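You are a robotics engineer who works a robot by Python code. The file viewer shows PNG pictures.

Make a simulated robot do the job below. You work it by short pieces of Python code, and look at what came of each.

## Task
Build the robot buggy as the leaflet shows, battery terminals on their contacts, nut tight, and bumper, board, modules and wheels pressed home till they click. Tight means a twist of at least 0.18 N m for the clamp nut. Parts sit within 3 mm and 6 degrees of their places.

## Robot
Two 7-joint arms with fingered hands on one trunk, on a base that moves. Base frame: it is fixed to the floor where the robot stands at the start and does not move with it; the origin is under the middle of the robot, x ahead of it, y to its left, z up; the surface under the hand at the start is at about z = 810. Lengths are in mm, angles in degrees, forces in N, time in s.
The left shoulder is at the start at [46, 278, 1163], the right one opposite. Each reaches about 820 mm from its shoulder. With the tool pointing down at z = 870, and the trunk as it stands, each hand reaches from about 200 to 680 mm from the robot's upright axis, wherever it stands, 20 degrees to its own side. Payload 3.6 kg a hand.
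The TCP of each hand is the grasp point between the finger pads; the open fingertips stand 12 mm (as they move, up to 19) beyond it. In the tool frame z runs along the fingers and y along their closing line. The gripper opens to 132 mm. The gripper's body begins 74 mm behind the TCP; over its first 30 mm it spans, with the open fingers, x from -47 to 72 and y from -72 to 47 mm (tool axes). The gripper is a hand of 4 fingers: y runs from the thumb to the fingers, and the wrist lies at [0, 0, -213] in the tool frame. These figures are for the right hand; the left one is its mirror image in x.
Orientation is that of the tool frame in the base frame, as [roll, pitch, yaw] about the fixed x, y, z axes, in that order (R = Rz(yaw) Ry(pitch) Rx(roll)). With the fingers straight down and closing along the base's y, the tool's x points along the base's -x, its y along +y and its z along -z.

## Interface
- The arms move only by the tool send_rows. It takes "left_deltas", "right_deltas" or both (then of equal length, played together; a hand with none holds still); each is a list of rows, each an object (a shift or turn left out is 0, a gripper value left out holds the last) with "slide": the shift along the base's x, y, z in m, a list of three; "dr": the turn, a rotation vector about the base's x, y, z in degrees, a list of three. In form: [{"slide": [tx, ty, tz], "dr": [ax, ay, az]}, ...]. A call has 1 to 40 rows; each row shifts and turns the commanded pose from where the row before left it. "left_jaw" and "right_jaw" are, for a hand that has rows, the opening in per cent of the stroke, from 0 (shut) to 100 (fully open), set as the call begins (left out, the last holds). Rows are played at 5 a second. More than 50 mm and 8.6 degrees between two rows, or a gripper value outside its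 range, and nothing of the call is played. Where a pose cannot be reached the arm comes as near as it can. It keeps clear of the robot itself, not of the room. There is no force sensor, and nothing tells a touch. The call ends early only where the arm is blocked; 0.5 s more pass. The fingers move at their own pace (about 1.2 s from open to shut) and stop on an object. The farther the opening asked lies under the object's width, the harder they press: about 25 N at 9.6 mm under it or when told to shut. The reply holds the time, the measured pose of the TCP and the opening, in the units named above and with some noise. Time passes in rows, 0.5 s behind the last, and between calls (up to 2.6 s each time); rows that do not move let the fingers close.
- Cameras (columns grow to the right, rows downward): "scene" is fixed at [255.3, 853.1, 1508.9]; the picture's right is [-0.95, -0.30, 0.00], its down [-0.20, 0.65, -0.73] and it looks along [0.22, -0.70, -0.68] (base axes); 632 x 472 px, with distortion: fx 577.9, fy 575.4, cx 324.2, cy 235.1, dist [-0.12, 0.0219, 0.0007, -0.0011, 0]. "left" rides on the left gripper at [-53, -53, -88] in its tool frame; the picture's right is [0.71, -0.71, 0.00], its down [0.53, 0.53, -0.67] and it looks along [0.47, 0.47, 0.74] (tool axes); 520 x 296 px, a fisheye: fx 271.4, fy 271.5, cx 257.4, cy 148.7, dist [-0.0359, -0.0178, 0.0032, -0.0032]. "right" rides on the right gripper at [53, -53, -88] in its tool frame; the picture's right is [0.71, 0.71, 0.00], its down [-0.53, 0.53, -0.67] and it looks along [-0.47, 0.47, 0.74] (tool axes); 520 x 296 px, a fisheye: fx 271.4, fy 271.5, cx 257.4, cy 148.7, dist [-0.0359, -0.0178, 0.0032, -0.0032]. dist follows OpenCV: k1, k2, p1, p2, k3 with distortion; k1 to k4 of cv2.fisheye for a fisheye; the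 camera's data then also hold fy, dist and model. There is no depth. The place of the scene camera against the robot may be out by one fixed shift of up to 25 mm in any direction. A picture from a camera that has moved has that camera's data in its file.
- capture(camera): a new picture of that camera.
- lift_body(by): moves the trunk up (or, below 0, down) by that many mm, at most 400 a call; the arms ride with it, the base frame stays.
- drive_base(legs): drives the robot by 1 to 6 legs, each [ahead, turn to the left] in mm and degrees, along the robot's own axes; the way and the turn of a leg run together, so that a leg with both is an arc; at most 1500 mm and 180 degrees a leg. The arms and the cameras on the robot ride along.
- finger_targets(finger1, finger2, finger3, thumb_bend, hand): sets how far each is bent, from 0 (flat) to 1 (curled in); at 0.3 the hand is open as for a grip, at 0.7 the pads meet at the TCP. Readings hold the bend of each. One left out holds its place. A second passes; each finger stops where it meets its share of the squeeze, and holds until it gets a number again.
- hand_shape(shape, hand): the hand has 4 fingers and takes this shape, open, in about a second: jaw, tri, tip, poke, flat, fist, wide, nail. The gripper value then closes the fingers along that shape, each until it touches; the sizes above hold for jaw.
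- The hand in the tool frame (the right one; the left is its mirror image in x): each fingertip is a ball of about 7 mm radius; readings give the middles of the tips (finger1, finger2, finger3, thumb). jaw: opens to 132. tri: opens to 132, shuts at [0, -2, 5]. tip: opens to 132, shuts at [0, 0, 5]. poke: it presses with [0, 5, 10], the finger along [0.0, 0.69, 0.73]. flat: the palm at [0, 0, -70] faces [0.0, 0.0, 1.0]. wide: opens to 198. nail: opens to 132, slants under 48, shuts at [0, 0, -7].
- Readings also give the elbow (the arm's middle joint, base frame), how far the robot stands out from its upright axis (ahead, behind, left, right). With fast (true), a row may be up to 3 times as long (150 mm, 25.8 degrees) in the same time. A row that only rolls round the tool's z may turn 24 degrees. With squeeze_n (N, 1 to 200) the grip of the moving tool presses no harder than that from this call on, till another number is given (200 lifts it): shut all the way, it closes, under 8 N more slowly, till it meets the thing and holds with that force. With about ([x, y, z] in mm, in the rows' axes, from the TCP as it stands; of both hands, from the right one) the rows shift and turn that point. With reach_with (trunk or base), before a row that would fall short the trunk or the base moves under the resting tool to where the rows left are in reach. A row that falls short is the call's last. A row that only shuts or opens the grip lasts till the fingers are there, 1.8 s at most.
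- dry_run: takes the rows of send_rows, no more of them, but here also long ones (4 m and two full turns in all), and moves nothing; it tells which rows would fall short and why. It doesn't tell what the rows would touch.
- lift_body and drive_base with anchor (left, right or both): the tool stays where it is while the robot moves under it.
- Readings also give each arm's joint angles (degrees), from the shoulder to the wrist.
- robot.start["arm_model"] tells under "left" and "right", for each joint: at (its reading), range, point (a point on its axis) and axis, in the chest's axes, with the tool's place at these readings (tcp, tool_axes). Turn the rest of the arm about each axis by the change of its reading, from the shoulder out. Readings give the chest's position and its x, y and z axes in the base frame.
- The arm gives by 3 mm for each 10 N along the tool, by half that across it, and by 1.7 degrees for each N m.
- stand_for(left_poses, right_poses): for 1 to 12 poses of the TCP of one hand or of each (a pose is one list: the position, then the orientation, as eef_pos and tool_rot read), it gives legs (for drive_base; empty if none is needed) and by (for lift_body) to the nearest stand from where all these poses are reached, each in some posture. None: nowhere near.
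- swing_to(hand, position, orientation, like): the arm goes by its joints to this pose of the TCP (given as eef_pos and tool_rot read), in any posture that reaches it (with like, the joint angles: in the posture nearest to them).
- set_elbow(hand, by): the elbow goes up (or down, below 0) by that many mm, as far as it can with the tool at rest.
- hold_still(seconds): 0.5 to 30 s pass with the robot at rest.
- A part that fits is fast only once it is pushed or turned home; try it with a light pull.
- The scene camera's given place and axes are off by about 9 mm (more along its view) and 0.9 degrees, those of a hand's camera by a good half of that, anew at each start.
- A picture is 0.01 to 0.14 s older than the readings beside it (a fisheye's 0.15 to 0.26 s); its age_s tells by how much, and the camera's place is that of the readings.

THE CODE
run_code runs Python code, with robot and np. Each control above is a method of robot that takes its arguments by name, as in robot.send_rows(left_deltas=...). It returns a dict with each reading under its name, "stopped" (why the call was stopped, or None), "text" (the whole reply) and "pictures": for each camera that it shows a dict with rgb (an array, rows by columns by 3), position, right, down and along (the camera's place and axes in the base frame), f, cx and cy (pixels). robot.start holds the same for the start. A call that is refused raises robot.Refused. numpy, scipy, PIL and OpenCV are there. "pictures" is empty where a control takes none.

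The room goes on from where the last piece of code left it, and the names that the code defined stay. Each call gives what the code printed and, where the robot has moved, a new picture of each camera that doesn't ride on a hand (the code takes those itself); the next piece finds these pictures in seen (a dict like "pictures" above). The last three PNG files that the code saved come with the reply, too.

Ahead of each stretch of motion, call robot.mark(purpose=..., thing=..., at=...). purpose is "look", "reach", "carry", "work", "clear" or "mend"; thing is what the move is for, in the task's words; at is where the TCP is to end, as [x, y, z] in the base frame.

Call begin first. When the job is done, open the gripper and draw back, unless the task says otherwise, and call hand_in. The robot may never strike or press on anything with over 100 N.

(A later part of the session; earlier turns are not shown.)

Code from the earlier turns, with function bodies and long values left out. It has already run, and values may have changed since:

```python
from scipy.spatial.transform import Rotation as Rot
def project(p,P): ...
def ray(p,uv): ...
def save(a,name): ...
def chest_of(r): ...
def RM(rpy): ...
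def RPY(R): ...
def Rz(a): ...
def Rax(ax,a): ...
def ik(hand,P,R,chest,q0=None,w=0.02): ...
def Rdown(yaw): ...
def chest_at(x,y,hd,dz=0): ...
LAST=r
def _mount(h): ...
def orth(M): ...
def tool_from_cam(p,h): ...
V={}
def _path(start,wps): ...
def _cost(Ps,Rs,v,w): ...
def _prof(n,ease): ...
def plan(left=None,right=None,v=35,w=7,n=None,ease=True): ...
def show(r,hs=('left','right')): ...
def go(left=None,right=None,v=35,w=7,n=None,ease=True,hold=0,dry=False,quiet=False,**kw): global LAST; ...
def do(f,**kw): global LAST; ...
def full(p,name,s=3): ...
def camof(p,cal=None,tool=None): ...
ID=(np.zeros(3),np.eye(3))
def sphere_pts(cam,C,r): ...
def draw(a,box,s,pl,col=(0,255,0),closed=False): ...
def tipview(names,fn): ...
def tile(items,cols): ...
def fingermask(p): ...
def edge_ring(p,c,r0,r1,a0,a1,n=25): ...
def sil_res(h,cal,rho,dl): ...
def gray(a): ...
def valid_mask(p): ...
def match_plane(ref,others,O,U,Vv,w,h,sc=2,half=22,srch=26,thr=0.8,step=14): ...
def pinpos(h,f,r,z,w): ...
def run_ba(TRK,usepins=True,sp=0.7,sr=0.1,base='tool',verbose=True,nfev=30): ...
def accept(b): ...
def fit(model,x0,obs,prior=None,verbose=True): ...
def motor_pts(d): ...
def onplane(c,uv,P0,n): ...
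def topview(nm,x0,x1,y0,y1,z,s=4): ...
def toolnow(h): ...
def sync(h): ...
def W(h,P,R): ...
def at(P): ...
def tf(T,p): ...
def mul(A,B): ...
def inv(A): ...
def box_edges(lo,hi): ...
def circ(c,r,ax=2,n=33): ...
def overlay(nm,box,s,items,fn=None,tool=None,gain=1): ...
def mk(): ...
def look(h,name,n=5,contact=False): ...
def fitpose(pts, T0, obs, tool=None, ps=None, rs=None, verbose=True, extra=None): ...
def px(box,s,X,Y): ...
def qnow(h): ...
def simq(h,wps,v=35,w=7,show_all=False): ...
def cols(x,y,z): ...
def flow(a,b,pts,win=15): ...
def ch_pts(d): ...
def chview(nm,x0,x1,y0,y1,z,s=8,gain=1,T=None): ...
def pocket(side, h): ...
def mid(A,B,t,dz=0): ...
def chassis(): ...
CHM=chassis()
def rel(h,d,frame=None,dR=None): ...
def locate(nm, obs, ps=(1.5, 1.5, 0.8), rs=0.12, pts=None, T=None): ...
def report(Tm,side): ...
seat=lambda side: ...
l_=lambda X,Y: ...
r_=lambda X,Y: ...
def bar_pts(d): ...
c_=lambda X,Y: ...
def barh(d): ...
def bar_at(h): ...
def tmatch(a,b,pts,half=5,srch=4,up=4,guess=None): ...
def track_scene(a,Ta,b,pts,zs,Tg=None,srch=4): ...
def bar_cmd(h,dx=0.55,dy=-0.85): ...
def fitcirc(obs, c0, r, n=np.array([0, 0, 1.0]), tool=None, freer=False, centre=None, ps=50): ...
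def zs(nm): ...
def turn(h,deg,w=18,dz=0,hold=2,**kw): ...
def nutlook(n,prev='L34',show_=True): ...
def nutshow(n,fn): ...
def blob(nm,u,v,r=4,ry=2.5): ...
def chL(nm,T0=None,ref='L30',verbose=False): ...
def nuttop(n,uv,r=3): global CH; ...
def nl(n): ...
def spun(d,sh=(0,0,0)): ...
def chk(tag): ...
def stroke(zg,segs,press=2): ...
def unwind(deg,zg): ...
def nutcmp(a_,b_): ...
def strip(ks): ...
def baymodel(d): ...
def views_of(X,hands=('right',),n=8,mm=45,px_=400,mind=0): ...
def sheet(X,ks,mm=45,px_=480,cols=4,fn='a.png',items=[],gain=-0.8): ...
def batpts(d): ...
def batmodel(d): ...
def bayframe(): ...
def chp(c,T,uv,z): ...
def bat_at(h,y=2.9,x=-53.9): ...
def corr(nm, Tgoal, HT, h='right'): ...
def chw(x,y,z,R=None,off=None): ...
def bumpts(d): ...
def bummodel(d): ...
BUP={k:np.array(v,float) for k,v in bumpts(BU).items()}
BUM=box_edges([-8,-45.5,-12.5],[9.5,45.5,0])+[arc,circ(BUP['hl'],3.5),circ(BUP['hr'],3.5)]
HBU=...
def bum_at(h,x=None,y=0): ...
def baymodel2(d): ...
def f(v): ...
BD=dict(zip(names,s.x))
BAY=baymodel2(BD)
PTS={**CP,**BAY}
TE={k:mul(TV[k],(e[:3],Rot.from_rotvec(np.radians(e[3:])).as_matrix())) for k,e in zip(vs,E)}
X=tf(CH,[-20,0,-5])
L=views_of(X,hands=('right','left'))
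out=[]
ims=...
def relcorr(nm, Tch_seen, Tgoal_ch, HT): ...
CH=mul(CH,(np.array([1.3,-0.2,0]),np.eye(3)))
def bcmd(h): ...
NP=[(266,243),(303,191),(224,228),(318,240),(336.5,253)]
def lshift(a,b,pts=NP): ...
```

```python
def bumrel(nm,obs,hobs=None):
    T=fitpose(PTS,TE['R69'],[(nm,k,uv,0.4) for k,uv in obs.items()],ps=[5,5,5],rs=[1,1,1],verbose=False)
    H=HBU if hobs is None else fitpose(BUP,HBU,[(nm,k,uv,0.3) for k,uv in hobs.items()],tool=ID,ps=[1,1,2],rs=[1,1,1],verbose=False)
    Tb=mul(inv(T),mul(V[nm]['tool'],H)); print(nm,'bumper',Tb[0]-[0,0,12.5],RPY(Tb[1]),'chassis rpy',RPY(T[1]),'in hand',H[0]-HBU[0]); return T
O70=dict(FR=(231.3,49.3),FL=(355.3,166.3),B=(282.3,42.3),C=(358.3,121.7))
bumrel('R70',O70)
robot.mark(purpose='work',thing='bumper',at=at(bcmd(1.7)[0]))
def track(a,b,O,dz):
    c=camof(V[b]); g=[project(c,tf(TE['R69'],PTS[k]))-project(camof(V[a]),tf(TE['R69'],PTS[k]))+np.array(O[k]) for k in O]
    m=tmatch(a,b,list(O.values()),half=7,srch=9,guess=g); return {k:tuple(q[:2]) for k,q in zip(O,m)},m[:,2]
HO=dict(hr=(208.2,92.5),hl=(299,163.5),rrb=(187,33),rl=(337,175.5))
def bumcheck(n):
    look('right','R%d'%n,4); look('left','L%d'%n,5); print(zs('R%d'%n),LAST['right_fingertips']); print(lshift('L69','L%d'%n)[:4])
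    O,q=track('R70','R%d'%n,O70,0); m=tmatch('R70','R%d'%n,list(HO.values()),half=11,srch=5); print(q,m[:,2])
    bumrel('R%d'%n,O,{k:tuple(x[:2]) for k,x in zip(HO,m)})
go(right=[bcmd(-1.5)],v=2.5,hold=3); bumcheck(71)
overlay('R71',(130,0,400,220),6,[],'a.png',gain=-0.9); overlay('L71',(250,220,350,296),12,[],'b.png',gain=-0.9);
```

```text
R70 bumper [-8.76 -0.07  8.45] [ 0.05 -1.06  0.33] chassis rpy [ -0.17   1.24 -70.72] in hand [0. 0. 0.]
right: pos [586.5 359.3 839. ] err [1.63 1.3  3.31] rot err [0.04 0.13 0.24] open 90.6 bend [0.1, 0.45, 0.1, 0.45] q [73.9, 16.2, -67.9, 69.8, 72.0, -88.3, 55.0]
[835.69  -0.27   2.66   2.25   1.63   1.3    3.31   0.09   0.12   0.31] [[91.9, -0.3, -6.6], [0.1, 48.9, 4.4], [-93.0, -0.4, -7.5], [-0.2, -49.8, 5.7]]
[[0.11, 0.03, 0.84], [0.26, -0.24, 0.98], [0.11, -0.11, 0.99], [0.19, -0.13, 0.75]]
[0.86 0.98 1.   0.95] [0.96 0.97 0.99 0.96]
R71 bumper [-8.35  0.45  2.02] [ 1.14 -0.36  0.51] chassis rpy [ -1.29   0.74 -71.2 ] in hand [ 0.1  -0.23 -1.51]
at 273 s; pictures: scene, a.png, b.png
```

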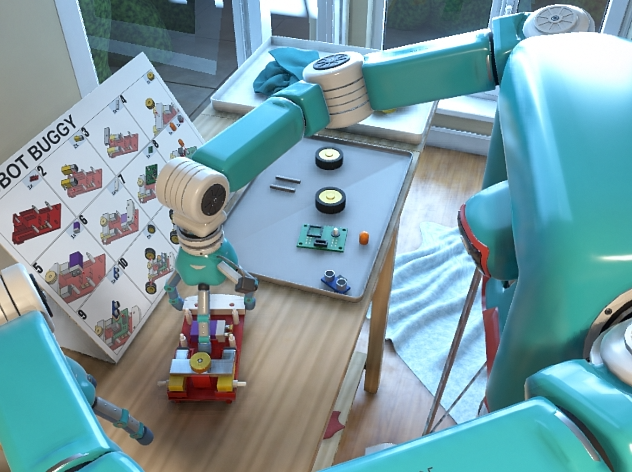

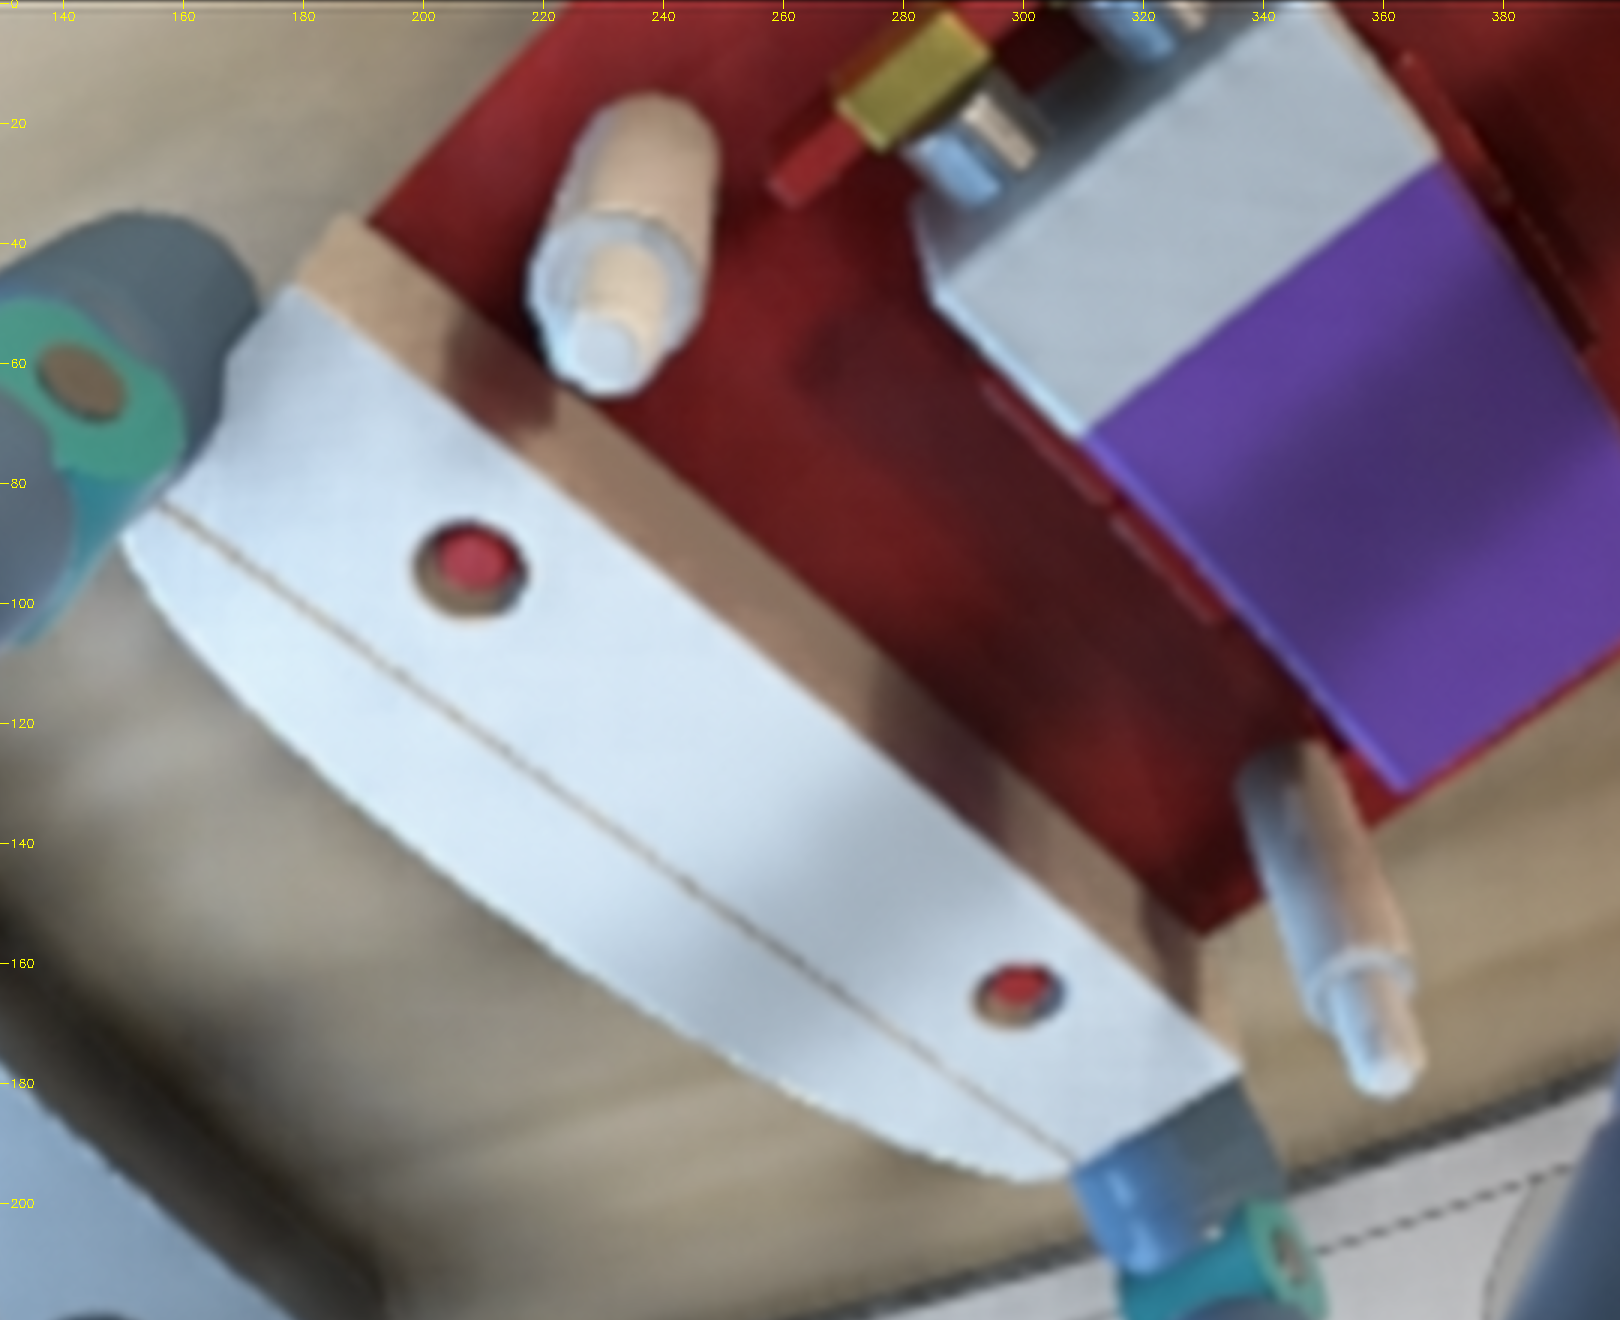

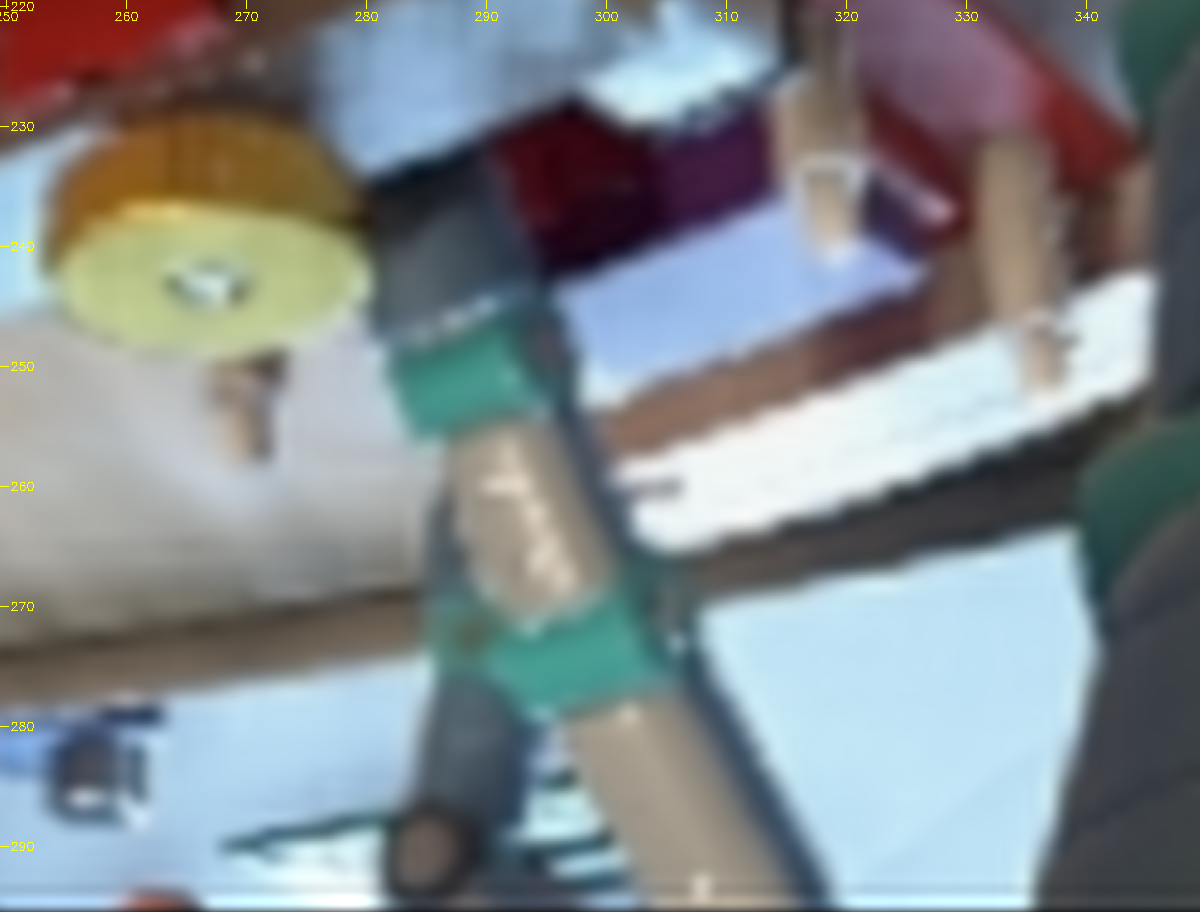

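```python
def basez(nm,T,xy,r,uv):
    c=camof(V[nm]); C=tf(inv(T),c['position']); d=T[1].T@ray(c,uv)[0]; u=C[:2]-xy; u/=np.linalg.norm(u); E_=xy+r*u
    t=((E_-C[:2])@d[:2])/(d[:2]@d[:2]); return (C+t*d)[2]
print('plate z',[round(basez(*a),1) for a in[('L21',TE['L21'],BAY['dR'][:2],2.6,(300,227.3)),('L39',TE['L39'],BAY['dL'][:2],2.6,(263.5,116.3)),('L39',TE['L39'],BAY['dR'][:2],2.6,(327.3,126.5)),('L39',TE['L39'],BAY['FL'][:2],4.25,(248.3,136.5)),('L57',TE['L57'],BAY['FL'][:2],4.25,(272.3,134)),('L57',TE['L57'],BAY['dL'][:2],2.6,(294.7,116.7)),('R69',TE['R69'],BAY['FL'][:2],4.25,(329.5,100.5)),('R64',TE['R64'],BAY['RR'][:2],4.25,(334.5,75.5)),('R66',TE['R66'],BAY['FL'][:2],4.25,(195,69.7))]])
go(right=[bcmd(1.2)],n=1,quiet=True)
do(robot.finger_targets,finger2=0.39,thumb_bend=0.39,hand='right')
P0,Rp=bcmd(1.7)   # pose with the tool over x=-4.3
def pcmd(h,dx=-4.2,dy=0.7): return (P0+CH[1]@np.array([dx,dy,0])+[0,0,h-13.6],Rp)   # h: TCP height in the chassis frame
go(right=[pcmd(31,0,0)],v=9,quiet=True)
do(robot.finger_targets,finger2=0.585,thumb_bend=0.585,hand='right')
go(right=[pcmd(28.5),pcmd(19.5)],v=3,hold=3)
look('right','R72',4); look('left','L72',5); print(zs('R72'),LAST['right_fingertips']); print(lshift('L69','L72')[:4])
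overlay('R72',(130,0,400,220),6,[],'a.png',gain=-0.9); overlay('L72',(250,220,350,296),12,[],'b.png',gain=-0.9);
```

```text
plate z [np.float64(1.3), np.float64(0.7), np.float64(0.5), np.float64(1.1), np.float64(1.3), np.float64(0.9), np.float64(1.7), np.float64(0.6), np.float64(0.9)]
right: pos [585.1 363.4 850.9] err [0.96 1.22 6.11] rot err [-0.09  0.19  0.34] open 81.4 bend [0.1, 0.58, 0.1, 0.57] q [75.0, 15.8, -66.9, 69.7, 72.5, -89.8, 55.3]
[844.79   0.29   1.95   7.42   0.96   1.22   6.11  -0.05   0.13   0.39] [[91.9, -0.3, -6.6], [-0.1, 26.7, 5.0], [-93.0, -0.4, -7.5], [-0.7, -26.1, 4.4]]
[[0.1, 0.11, 0.85], [0.45, -0.43, 0.98], [0.17, 0.21, 0.99], [0.31, -0.21, 0.75]]
at 279 s; pictures: scene, a.png, b.png
```

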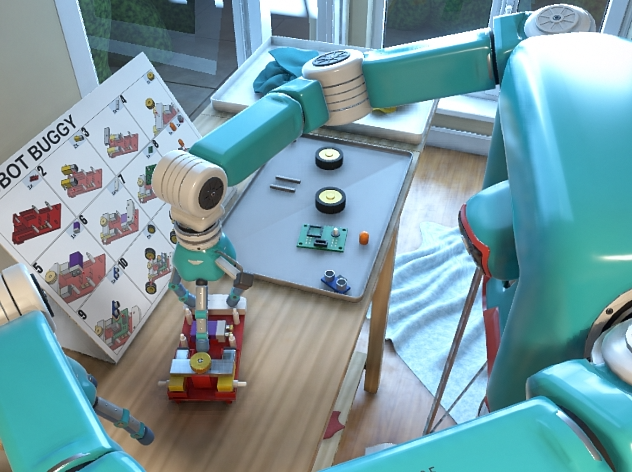

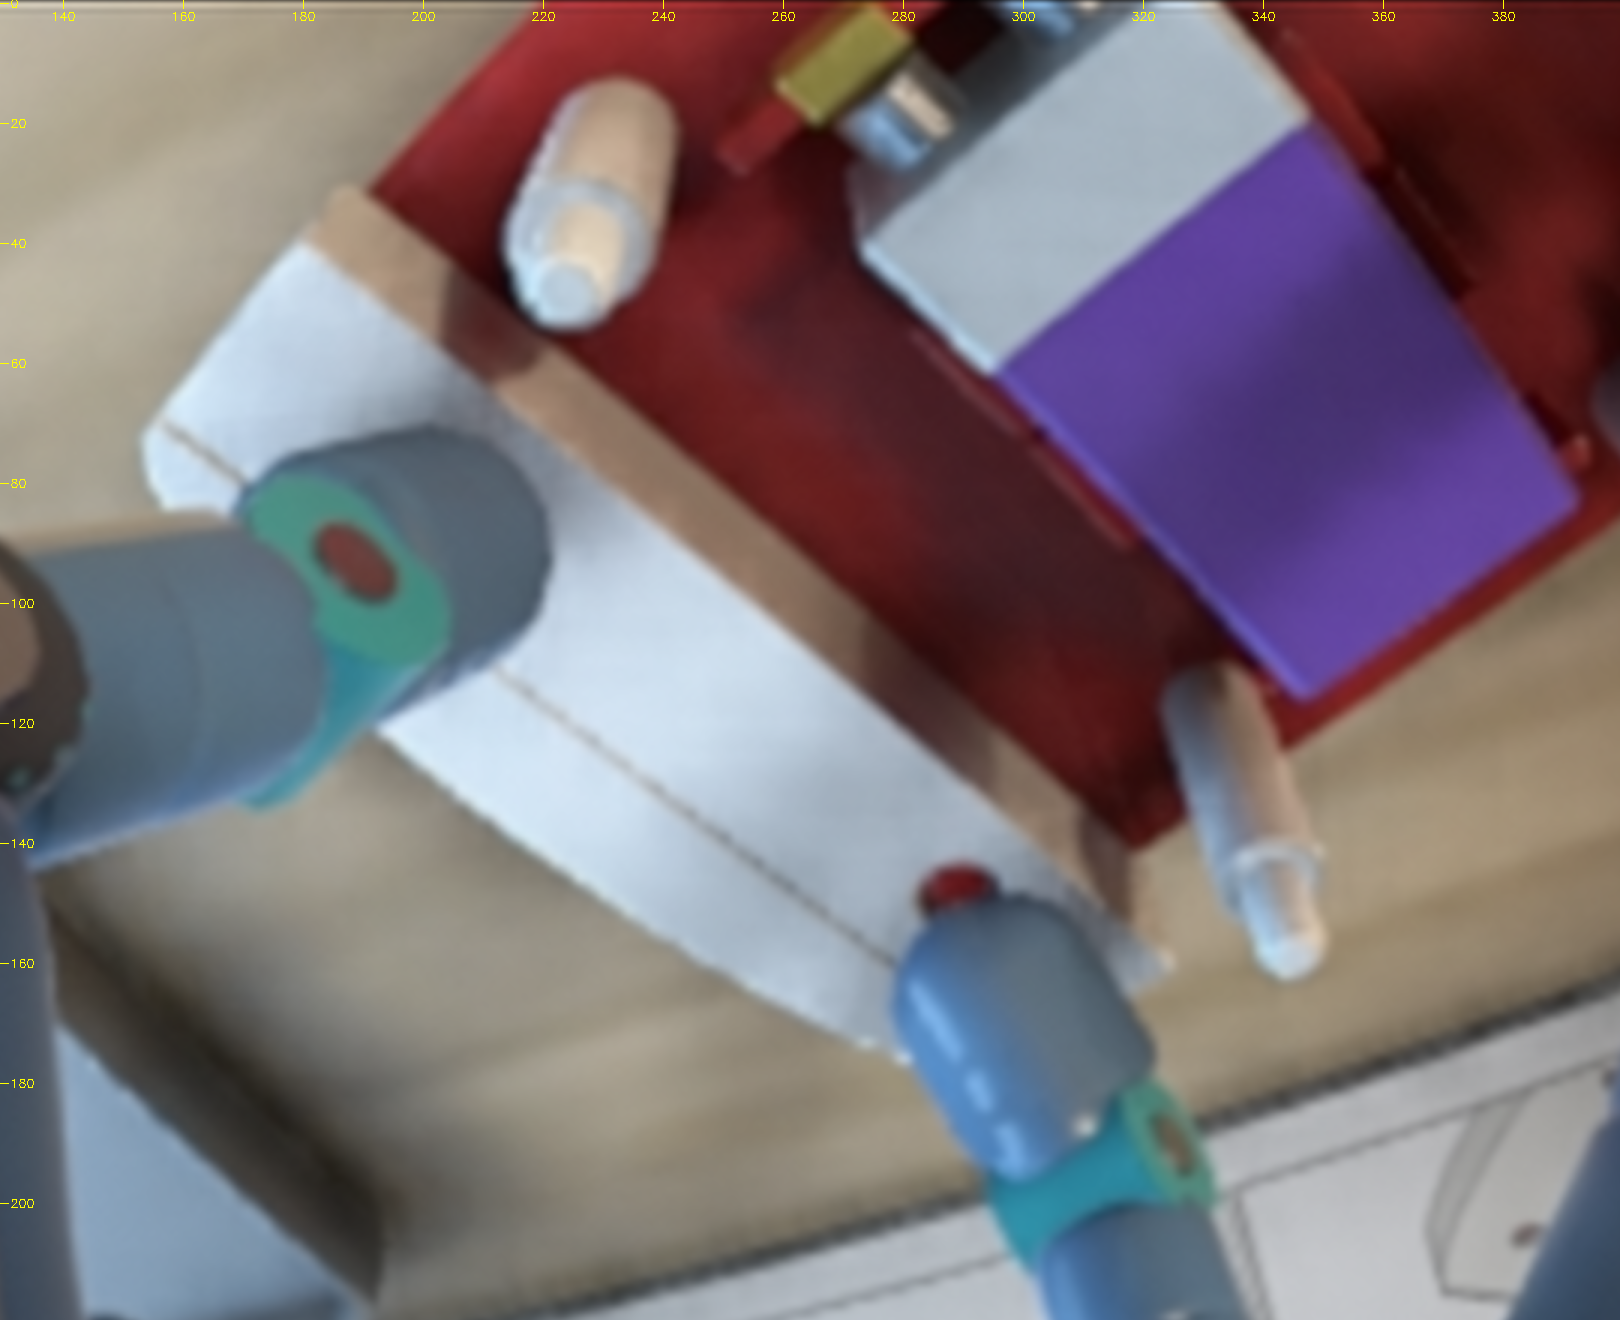

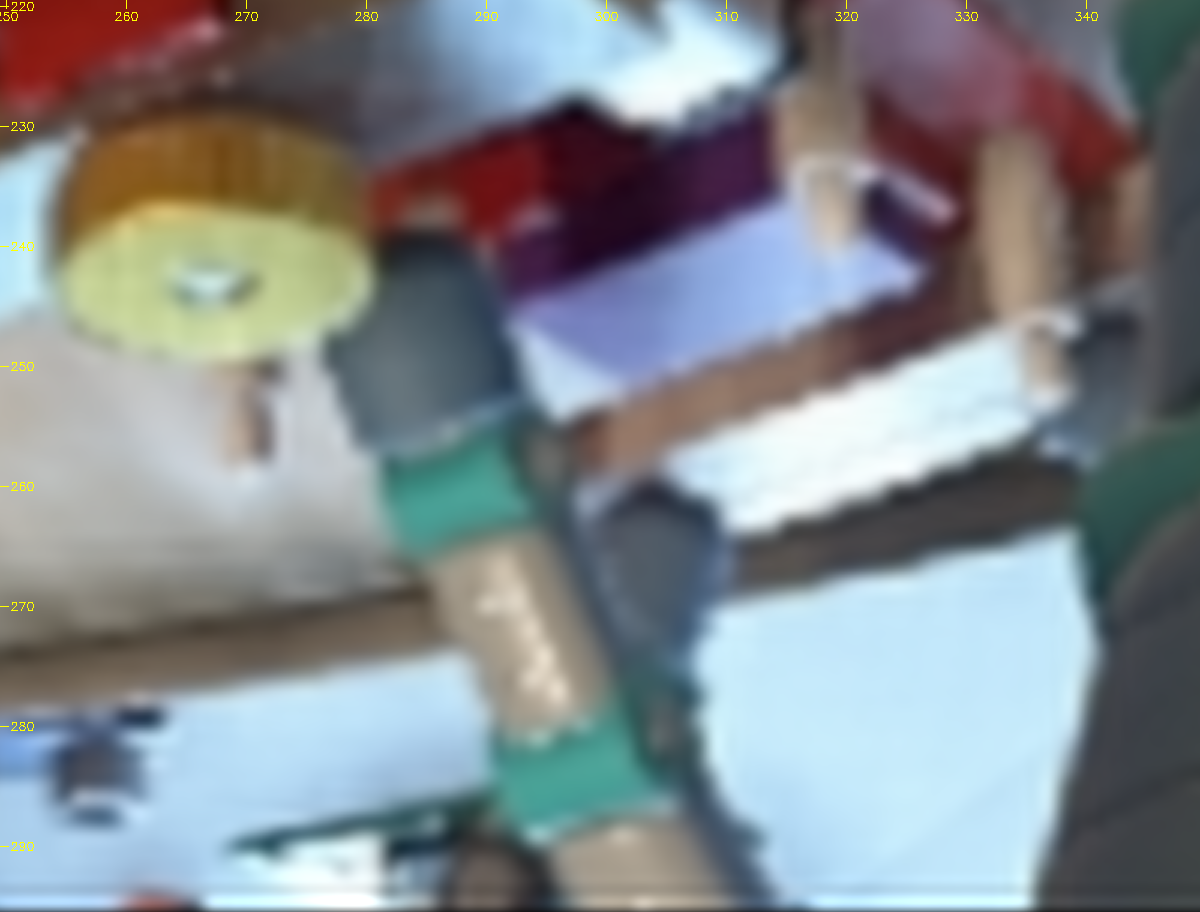

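```python
go(right=[pcmd(11)],v=3,hold=3)
look('right','R73',4); look('left','L73',5); print(zs('R73'),LAST['right_fingertips']); print(lshift('L69','L73')[:4])
pts=[(223.7,48.3),(344.3,158.5),(273.3,42),(347,115),(180,40),(187,30.5),(156,70),(324,160),(288,148)]
m=tmatch('R72','R73',pts,half=7,srch=8); print(np.c_[m[:,:2]-np.array(pts),m[:,2]].round(2))
a=overlay('R73',(130,0,400,220),3.6,[],gain=-0.9); b=overlay('L73',(250,220,350,296),9,[],gain=-0.9); save(tile([a,b],2),'a.png')
```

```text
right: pos [585.7 364.2 846.4] err [ 1.56  2.02 10.11] rot err [ 0.2  -0.03  0.34] open 81.5 bend [0.1, 0.59, 0.1, 0.56] q [74.5, 15.6, -67.0, 69.2, 72.0, -89.1, 54.9]
[836.29   1.75   3.14   9.82   1.56   2.02  10.11   0.19   0.09   0.4 ] [[92.5, -0.1, -6.9], [0.6, 25.2, 2.6], [-93.0, -0.4, -7.5], [-0.2, -25.7, 3.0]]
[[2.1, 0.5, 0.29], [-5.0, 0.0, 0.02], [-0.5, 5.0, 0.69], [-1.45, 4.73, 0.4]]
[[-1.5  -8.    0.49]
 [ 7.75 -8.    0.58]
 [ 3.74  7.34  0.83]
 [ 8.    6.25  0.68]
 [-5.47 -1.33  0.98]
 [ 0.26 -6.54  0.96]
 [-0.08 -7.41  0.96]
 [-4.29 -1.3   0.55]
 [-4.7  -2.41  0.95]]
at 281 s; pictures: scene, a.png
```

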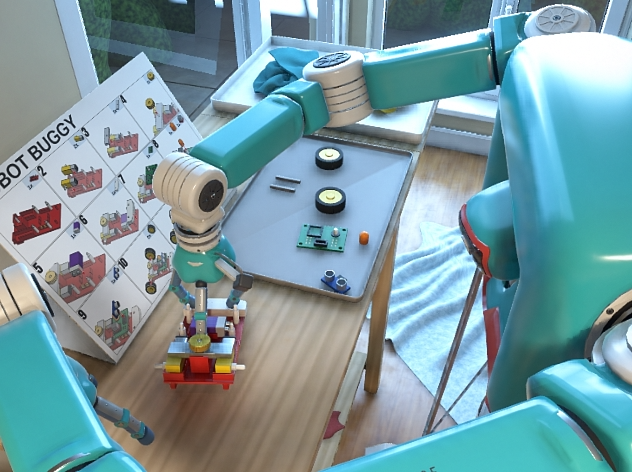

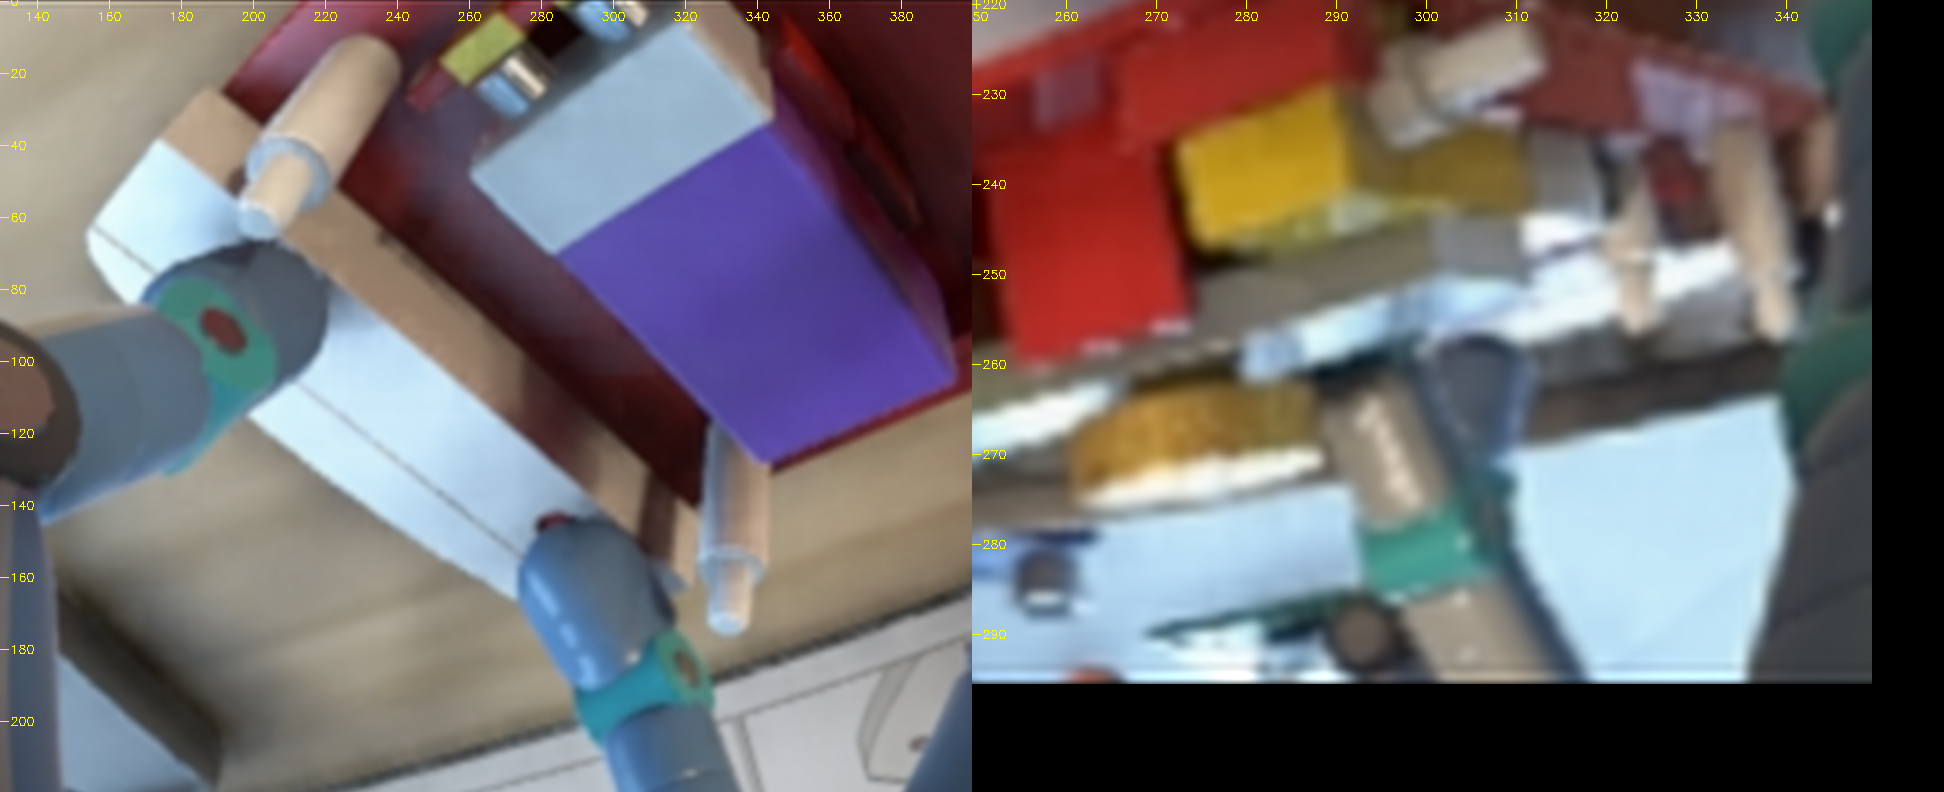

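```python
robot.mark(purpose='mend',thing='chassis',at=at(pcmd(45)[0]))
go(right=[pcmd(17)],v=2,quiet=True)
go(right=[pcmd(26)],v=0.8,ease=False,quiet=True)
look('left','L74',3); print(lshift('L69','L74')[:4],LAST['right_eef_pos'])
go(right=[pcmd(33)],v=3,hold=2)
look('right','R74',4); look('left','L74',5); look('scene','S74',5); print(zs('R74'),LAST['right_fingertips']); print(lshift('L69','L74')[:4])
overlay('R74',(130,0,400,220),6,[],'a.png',gain=-0.9); overlay('L74',(200,170,360,290),8,[(CH,CHM)],'b.png',gain=-0.9);
```

```text
[[-4.28, 0.08, 0.88], [-5.0, -1.0, 0.91], [-3.05, 0.65, 0.98], [-2.56, -0.5, 0.74]] [584.8, 365.1, 853.5]
right: pos [584.4 362.4 861.2] err [0.26 0.22 2.91] rot err [0.   0.22 0.14] open 81.6 bend [0.1, 0.58, 0.1, 0.61] q [75.4, 16.3, -66.1, 70.7, 72.8, -90.8, 55.8]
[858.29   0.41   3.94   1.98   0.26   0.22   2.91   0.07   0.18   0.39] [[92.5, -0.1, -6.9], [0.1, 25.9, 4.7], [-93.0, -0.4, -7.5], [0.0, -23.8, 7.2]]
[[-3.9, -0.03, 0.97], [-5.0, -1.0, 0.85], [-3.06, 0.67, 0.98], [-2.6, -0.74, 0.75]]
at 287 s; pictures: scene, a.png, b.png
```

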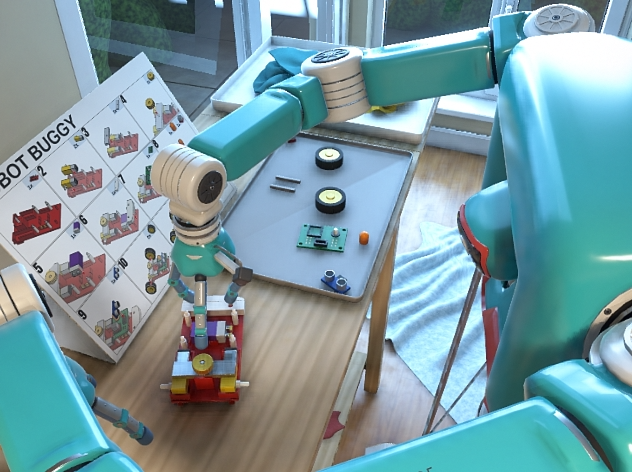

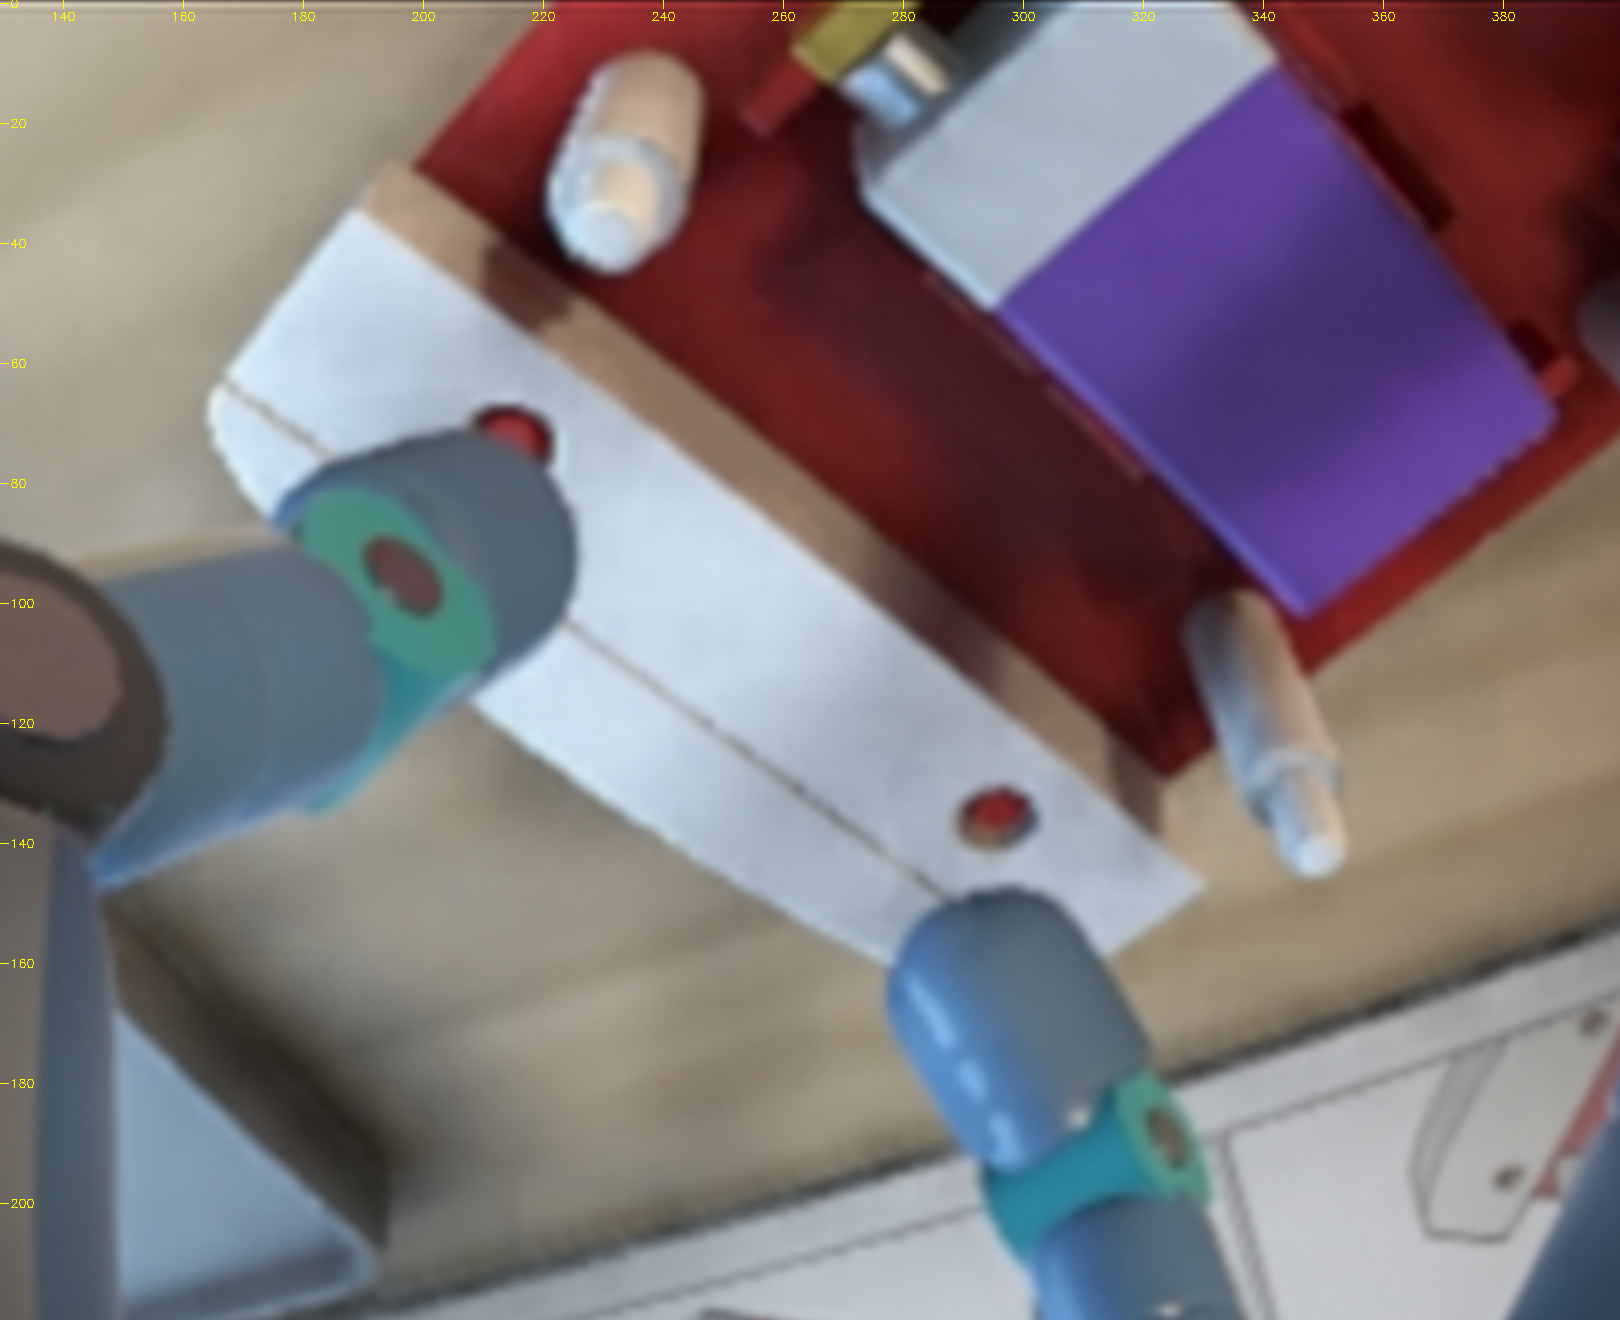

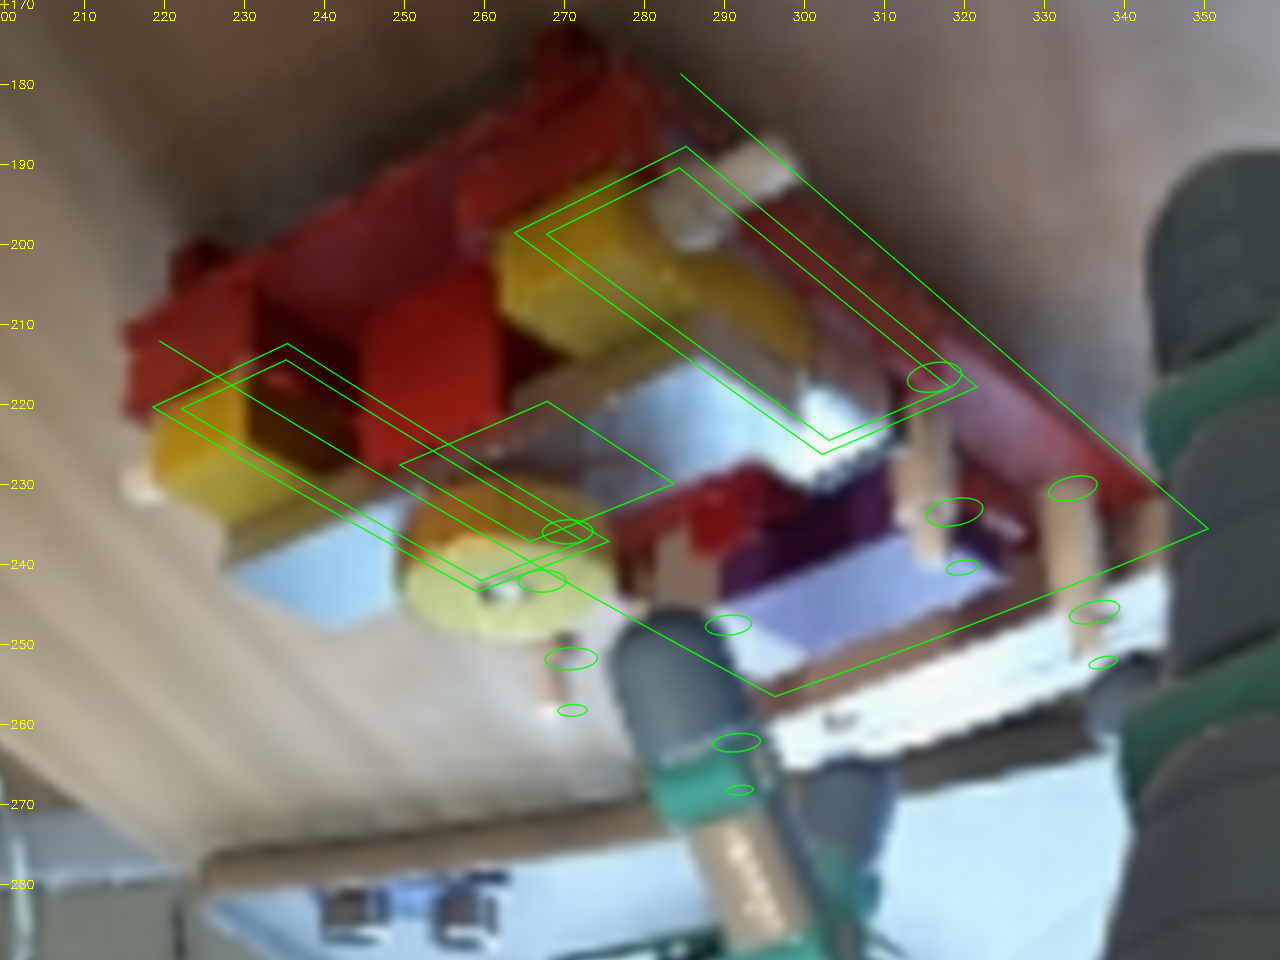

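```python
O74=dict(FR=(231,39),FL=(348.8,141.8),B=(273.5,32.3),C=(347,102.5),D=(389,69))
T74=fitpose(PTS,TE['R69'],[('R74',k,uv,0.4) for k,uv in O74.items()],ps=[8,8,1],rs=[.3,.3,4]); print(T74[0],RPY(T74[1]))
c=camof(V['R74'])
Tb=fitpose(BUP,mul(T74,(np.array([-8.5,0,14.]),np.eye(3))),[('R74','hl',(295.5,136),.3),('R74','hr',(214.8,73.7),.5),('R74','rr',(189,34.3),.5),('R74','rrb',(195.3,25.8),.7),('R74','rl',(330.5,146.5),.5)],ps=[.4,.4,3],rs=[1,1,.5]); Tb=mul(inv(T74),Tb); print(Tb[0],RPY(Tb[1]))
print('dowel',[project(c,tf(T74,BAY[k])) for k in('dL','dR')])
Tt=mul(inv(T74),V['R74']['tool']); print('tool in chassis',Tt[0],RPY(Tt[1]))
a=overlay('R74',(280,115,340,155),16,[(T74,[circ(BAY['dL'],2.2)])],gain=-1); b=overlay('R71',(280,145,340,185),16,[],gain=-1); save(tile([a,b],2),'a.png')
```

```text
d [ 0.91  3.1  -1.45 -0.48  0.01  2.2 ] +- [0.36 0.2  0.58 0.43 0.29 0.22]
res [('FR', [-0.6, -0.2]), ('FL', [-1.1, 0.1]), ('B', [0.8, 0.6]), ('C', [0.6, -0.3]), ('D', [0.2, -0.1])]
[587.34 358.51 824.04] [ -0.15  -0.29 -68.34]
d [-0.1   0.43  0.82 -0.03  0.08  0.23] +- [0.2  0.17 0.44 0.81 0.64 0.28]
res [('hl', [0.0, -0.1]), ('hr', [-0.8, 0.1]), ('rr', [0.4, 0.1]), ('rrb', [0.2, 0.1]), ('rl', [-0.2, 0.1])]
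[-8.93  0.06 14.82] [-0.08  0.    0.23]
dowel [array([294.24, 134.19]), array([214.27,  72.56])]
tool in chassis [-5.97 -0.51 34.78] [179.8    0.05 177.9 ]
at 287 s; pictures: a.png
```

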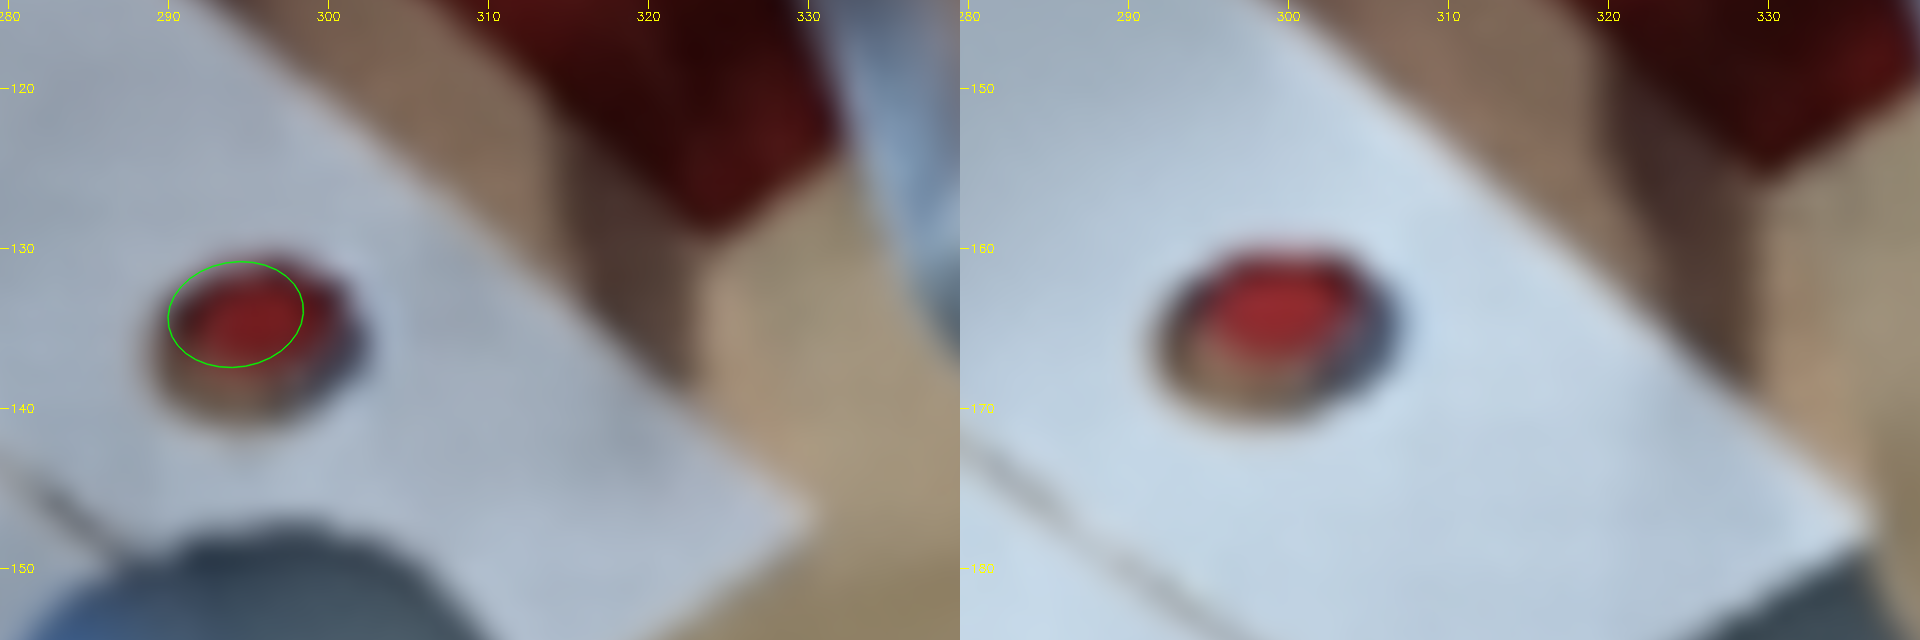

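```python
CH=(np.r_[T74[0][:2]+[0,0.3],825.08],Rz(RPY(T74[1])[2]))
T74l=(T74[0],Rz(RPY(T74[1])[2]))
def Ry(a): return Rot.from_rotvec(np.radians([0,a,0])).as_matrix()
RT=np.diag([-1.,1,-1])
def tcmd(nm,Tseen,P,R): return relcorr(nm,Tseen,(np.array(P,float),R),ID)
robot.mark(purpose='work',thing='bumper',at=at(tf(CH,[-10,0,25])))
do(robot.finger_targets,finger1=0.46,finger2=0.585,thumb_bend=0.585,hand='right'); print(LAST['right_fingertips'])
def p2(h): return tcmd('R74',T74l,[-9.5,0,h],Ry(6.5)@RT)
go(right=[p2(30)],n=3,quiet=True); go(right=[p2(13)],v=3,hold=3)
look('right','R75',4); look('left','L75',5); print(zs('R75'),LAST['right_fingertips']); print(lshift('L74','L75',[(262,243),(298,190),(221,228),(316,239.5)]))
a=overlay('R75',(130,0,400,220),4,[],gain=-0.9); b=overlay('L75',(250,220,350,296),8,[],gain=-0.9); save(tile([a,b],2)[:,:1900],'a.png')
```

```text
[[59.0, 0.3, 8.3], [0.1, 25.9, 4.7], [-93.0, -0.4, -7.5], [0.0, -25.5, 5.9]]
right: pos [585.8 366.3 852.7] err [ 2.51  0.85 16.16] rot err [ 0.35 -0.28  0.39] open 39.0 bend [0.46, 0.6, 0.1, 0.59] q [72.0, 18.1, -63.4, 71.6, 73.8, -86.1, 50.9]
[836.54   1.91   1.41  15.02   2.51   0.85  16.16   0.38  -0.3    0.31] [[45.7, -0.6, 5.0], [0.5, 23.7, 4.1], [-93.0, -0.4, -7.5], [-0.3, -28.5, 6.7]]
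[[-0.32, 0.46, 0.79], [1.29, 0.43, 0.98], [0.45, -0.53, 0.98], [0.93, 0.07, 0.96]]
at 292 s; pictures: scene, a.png
```

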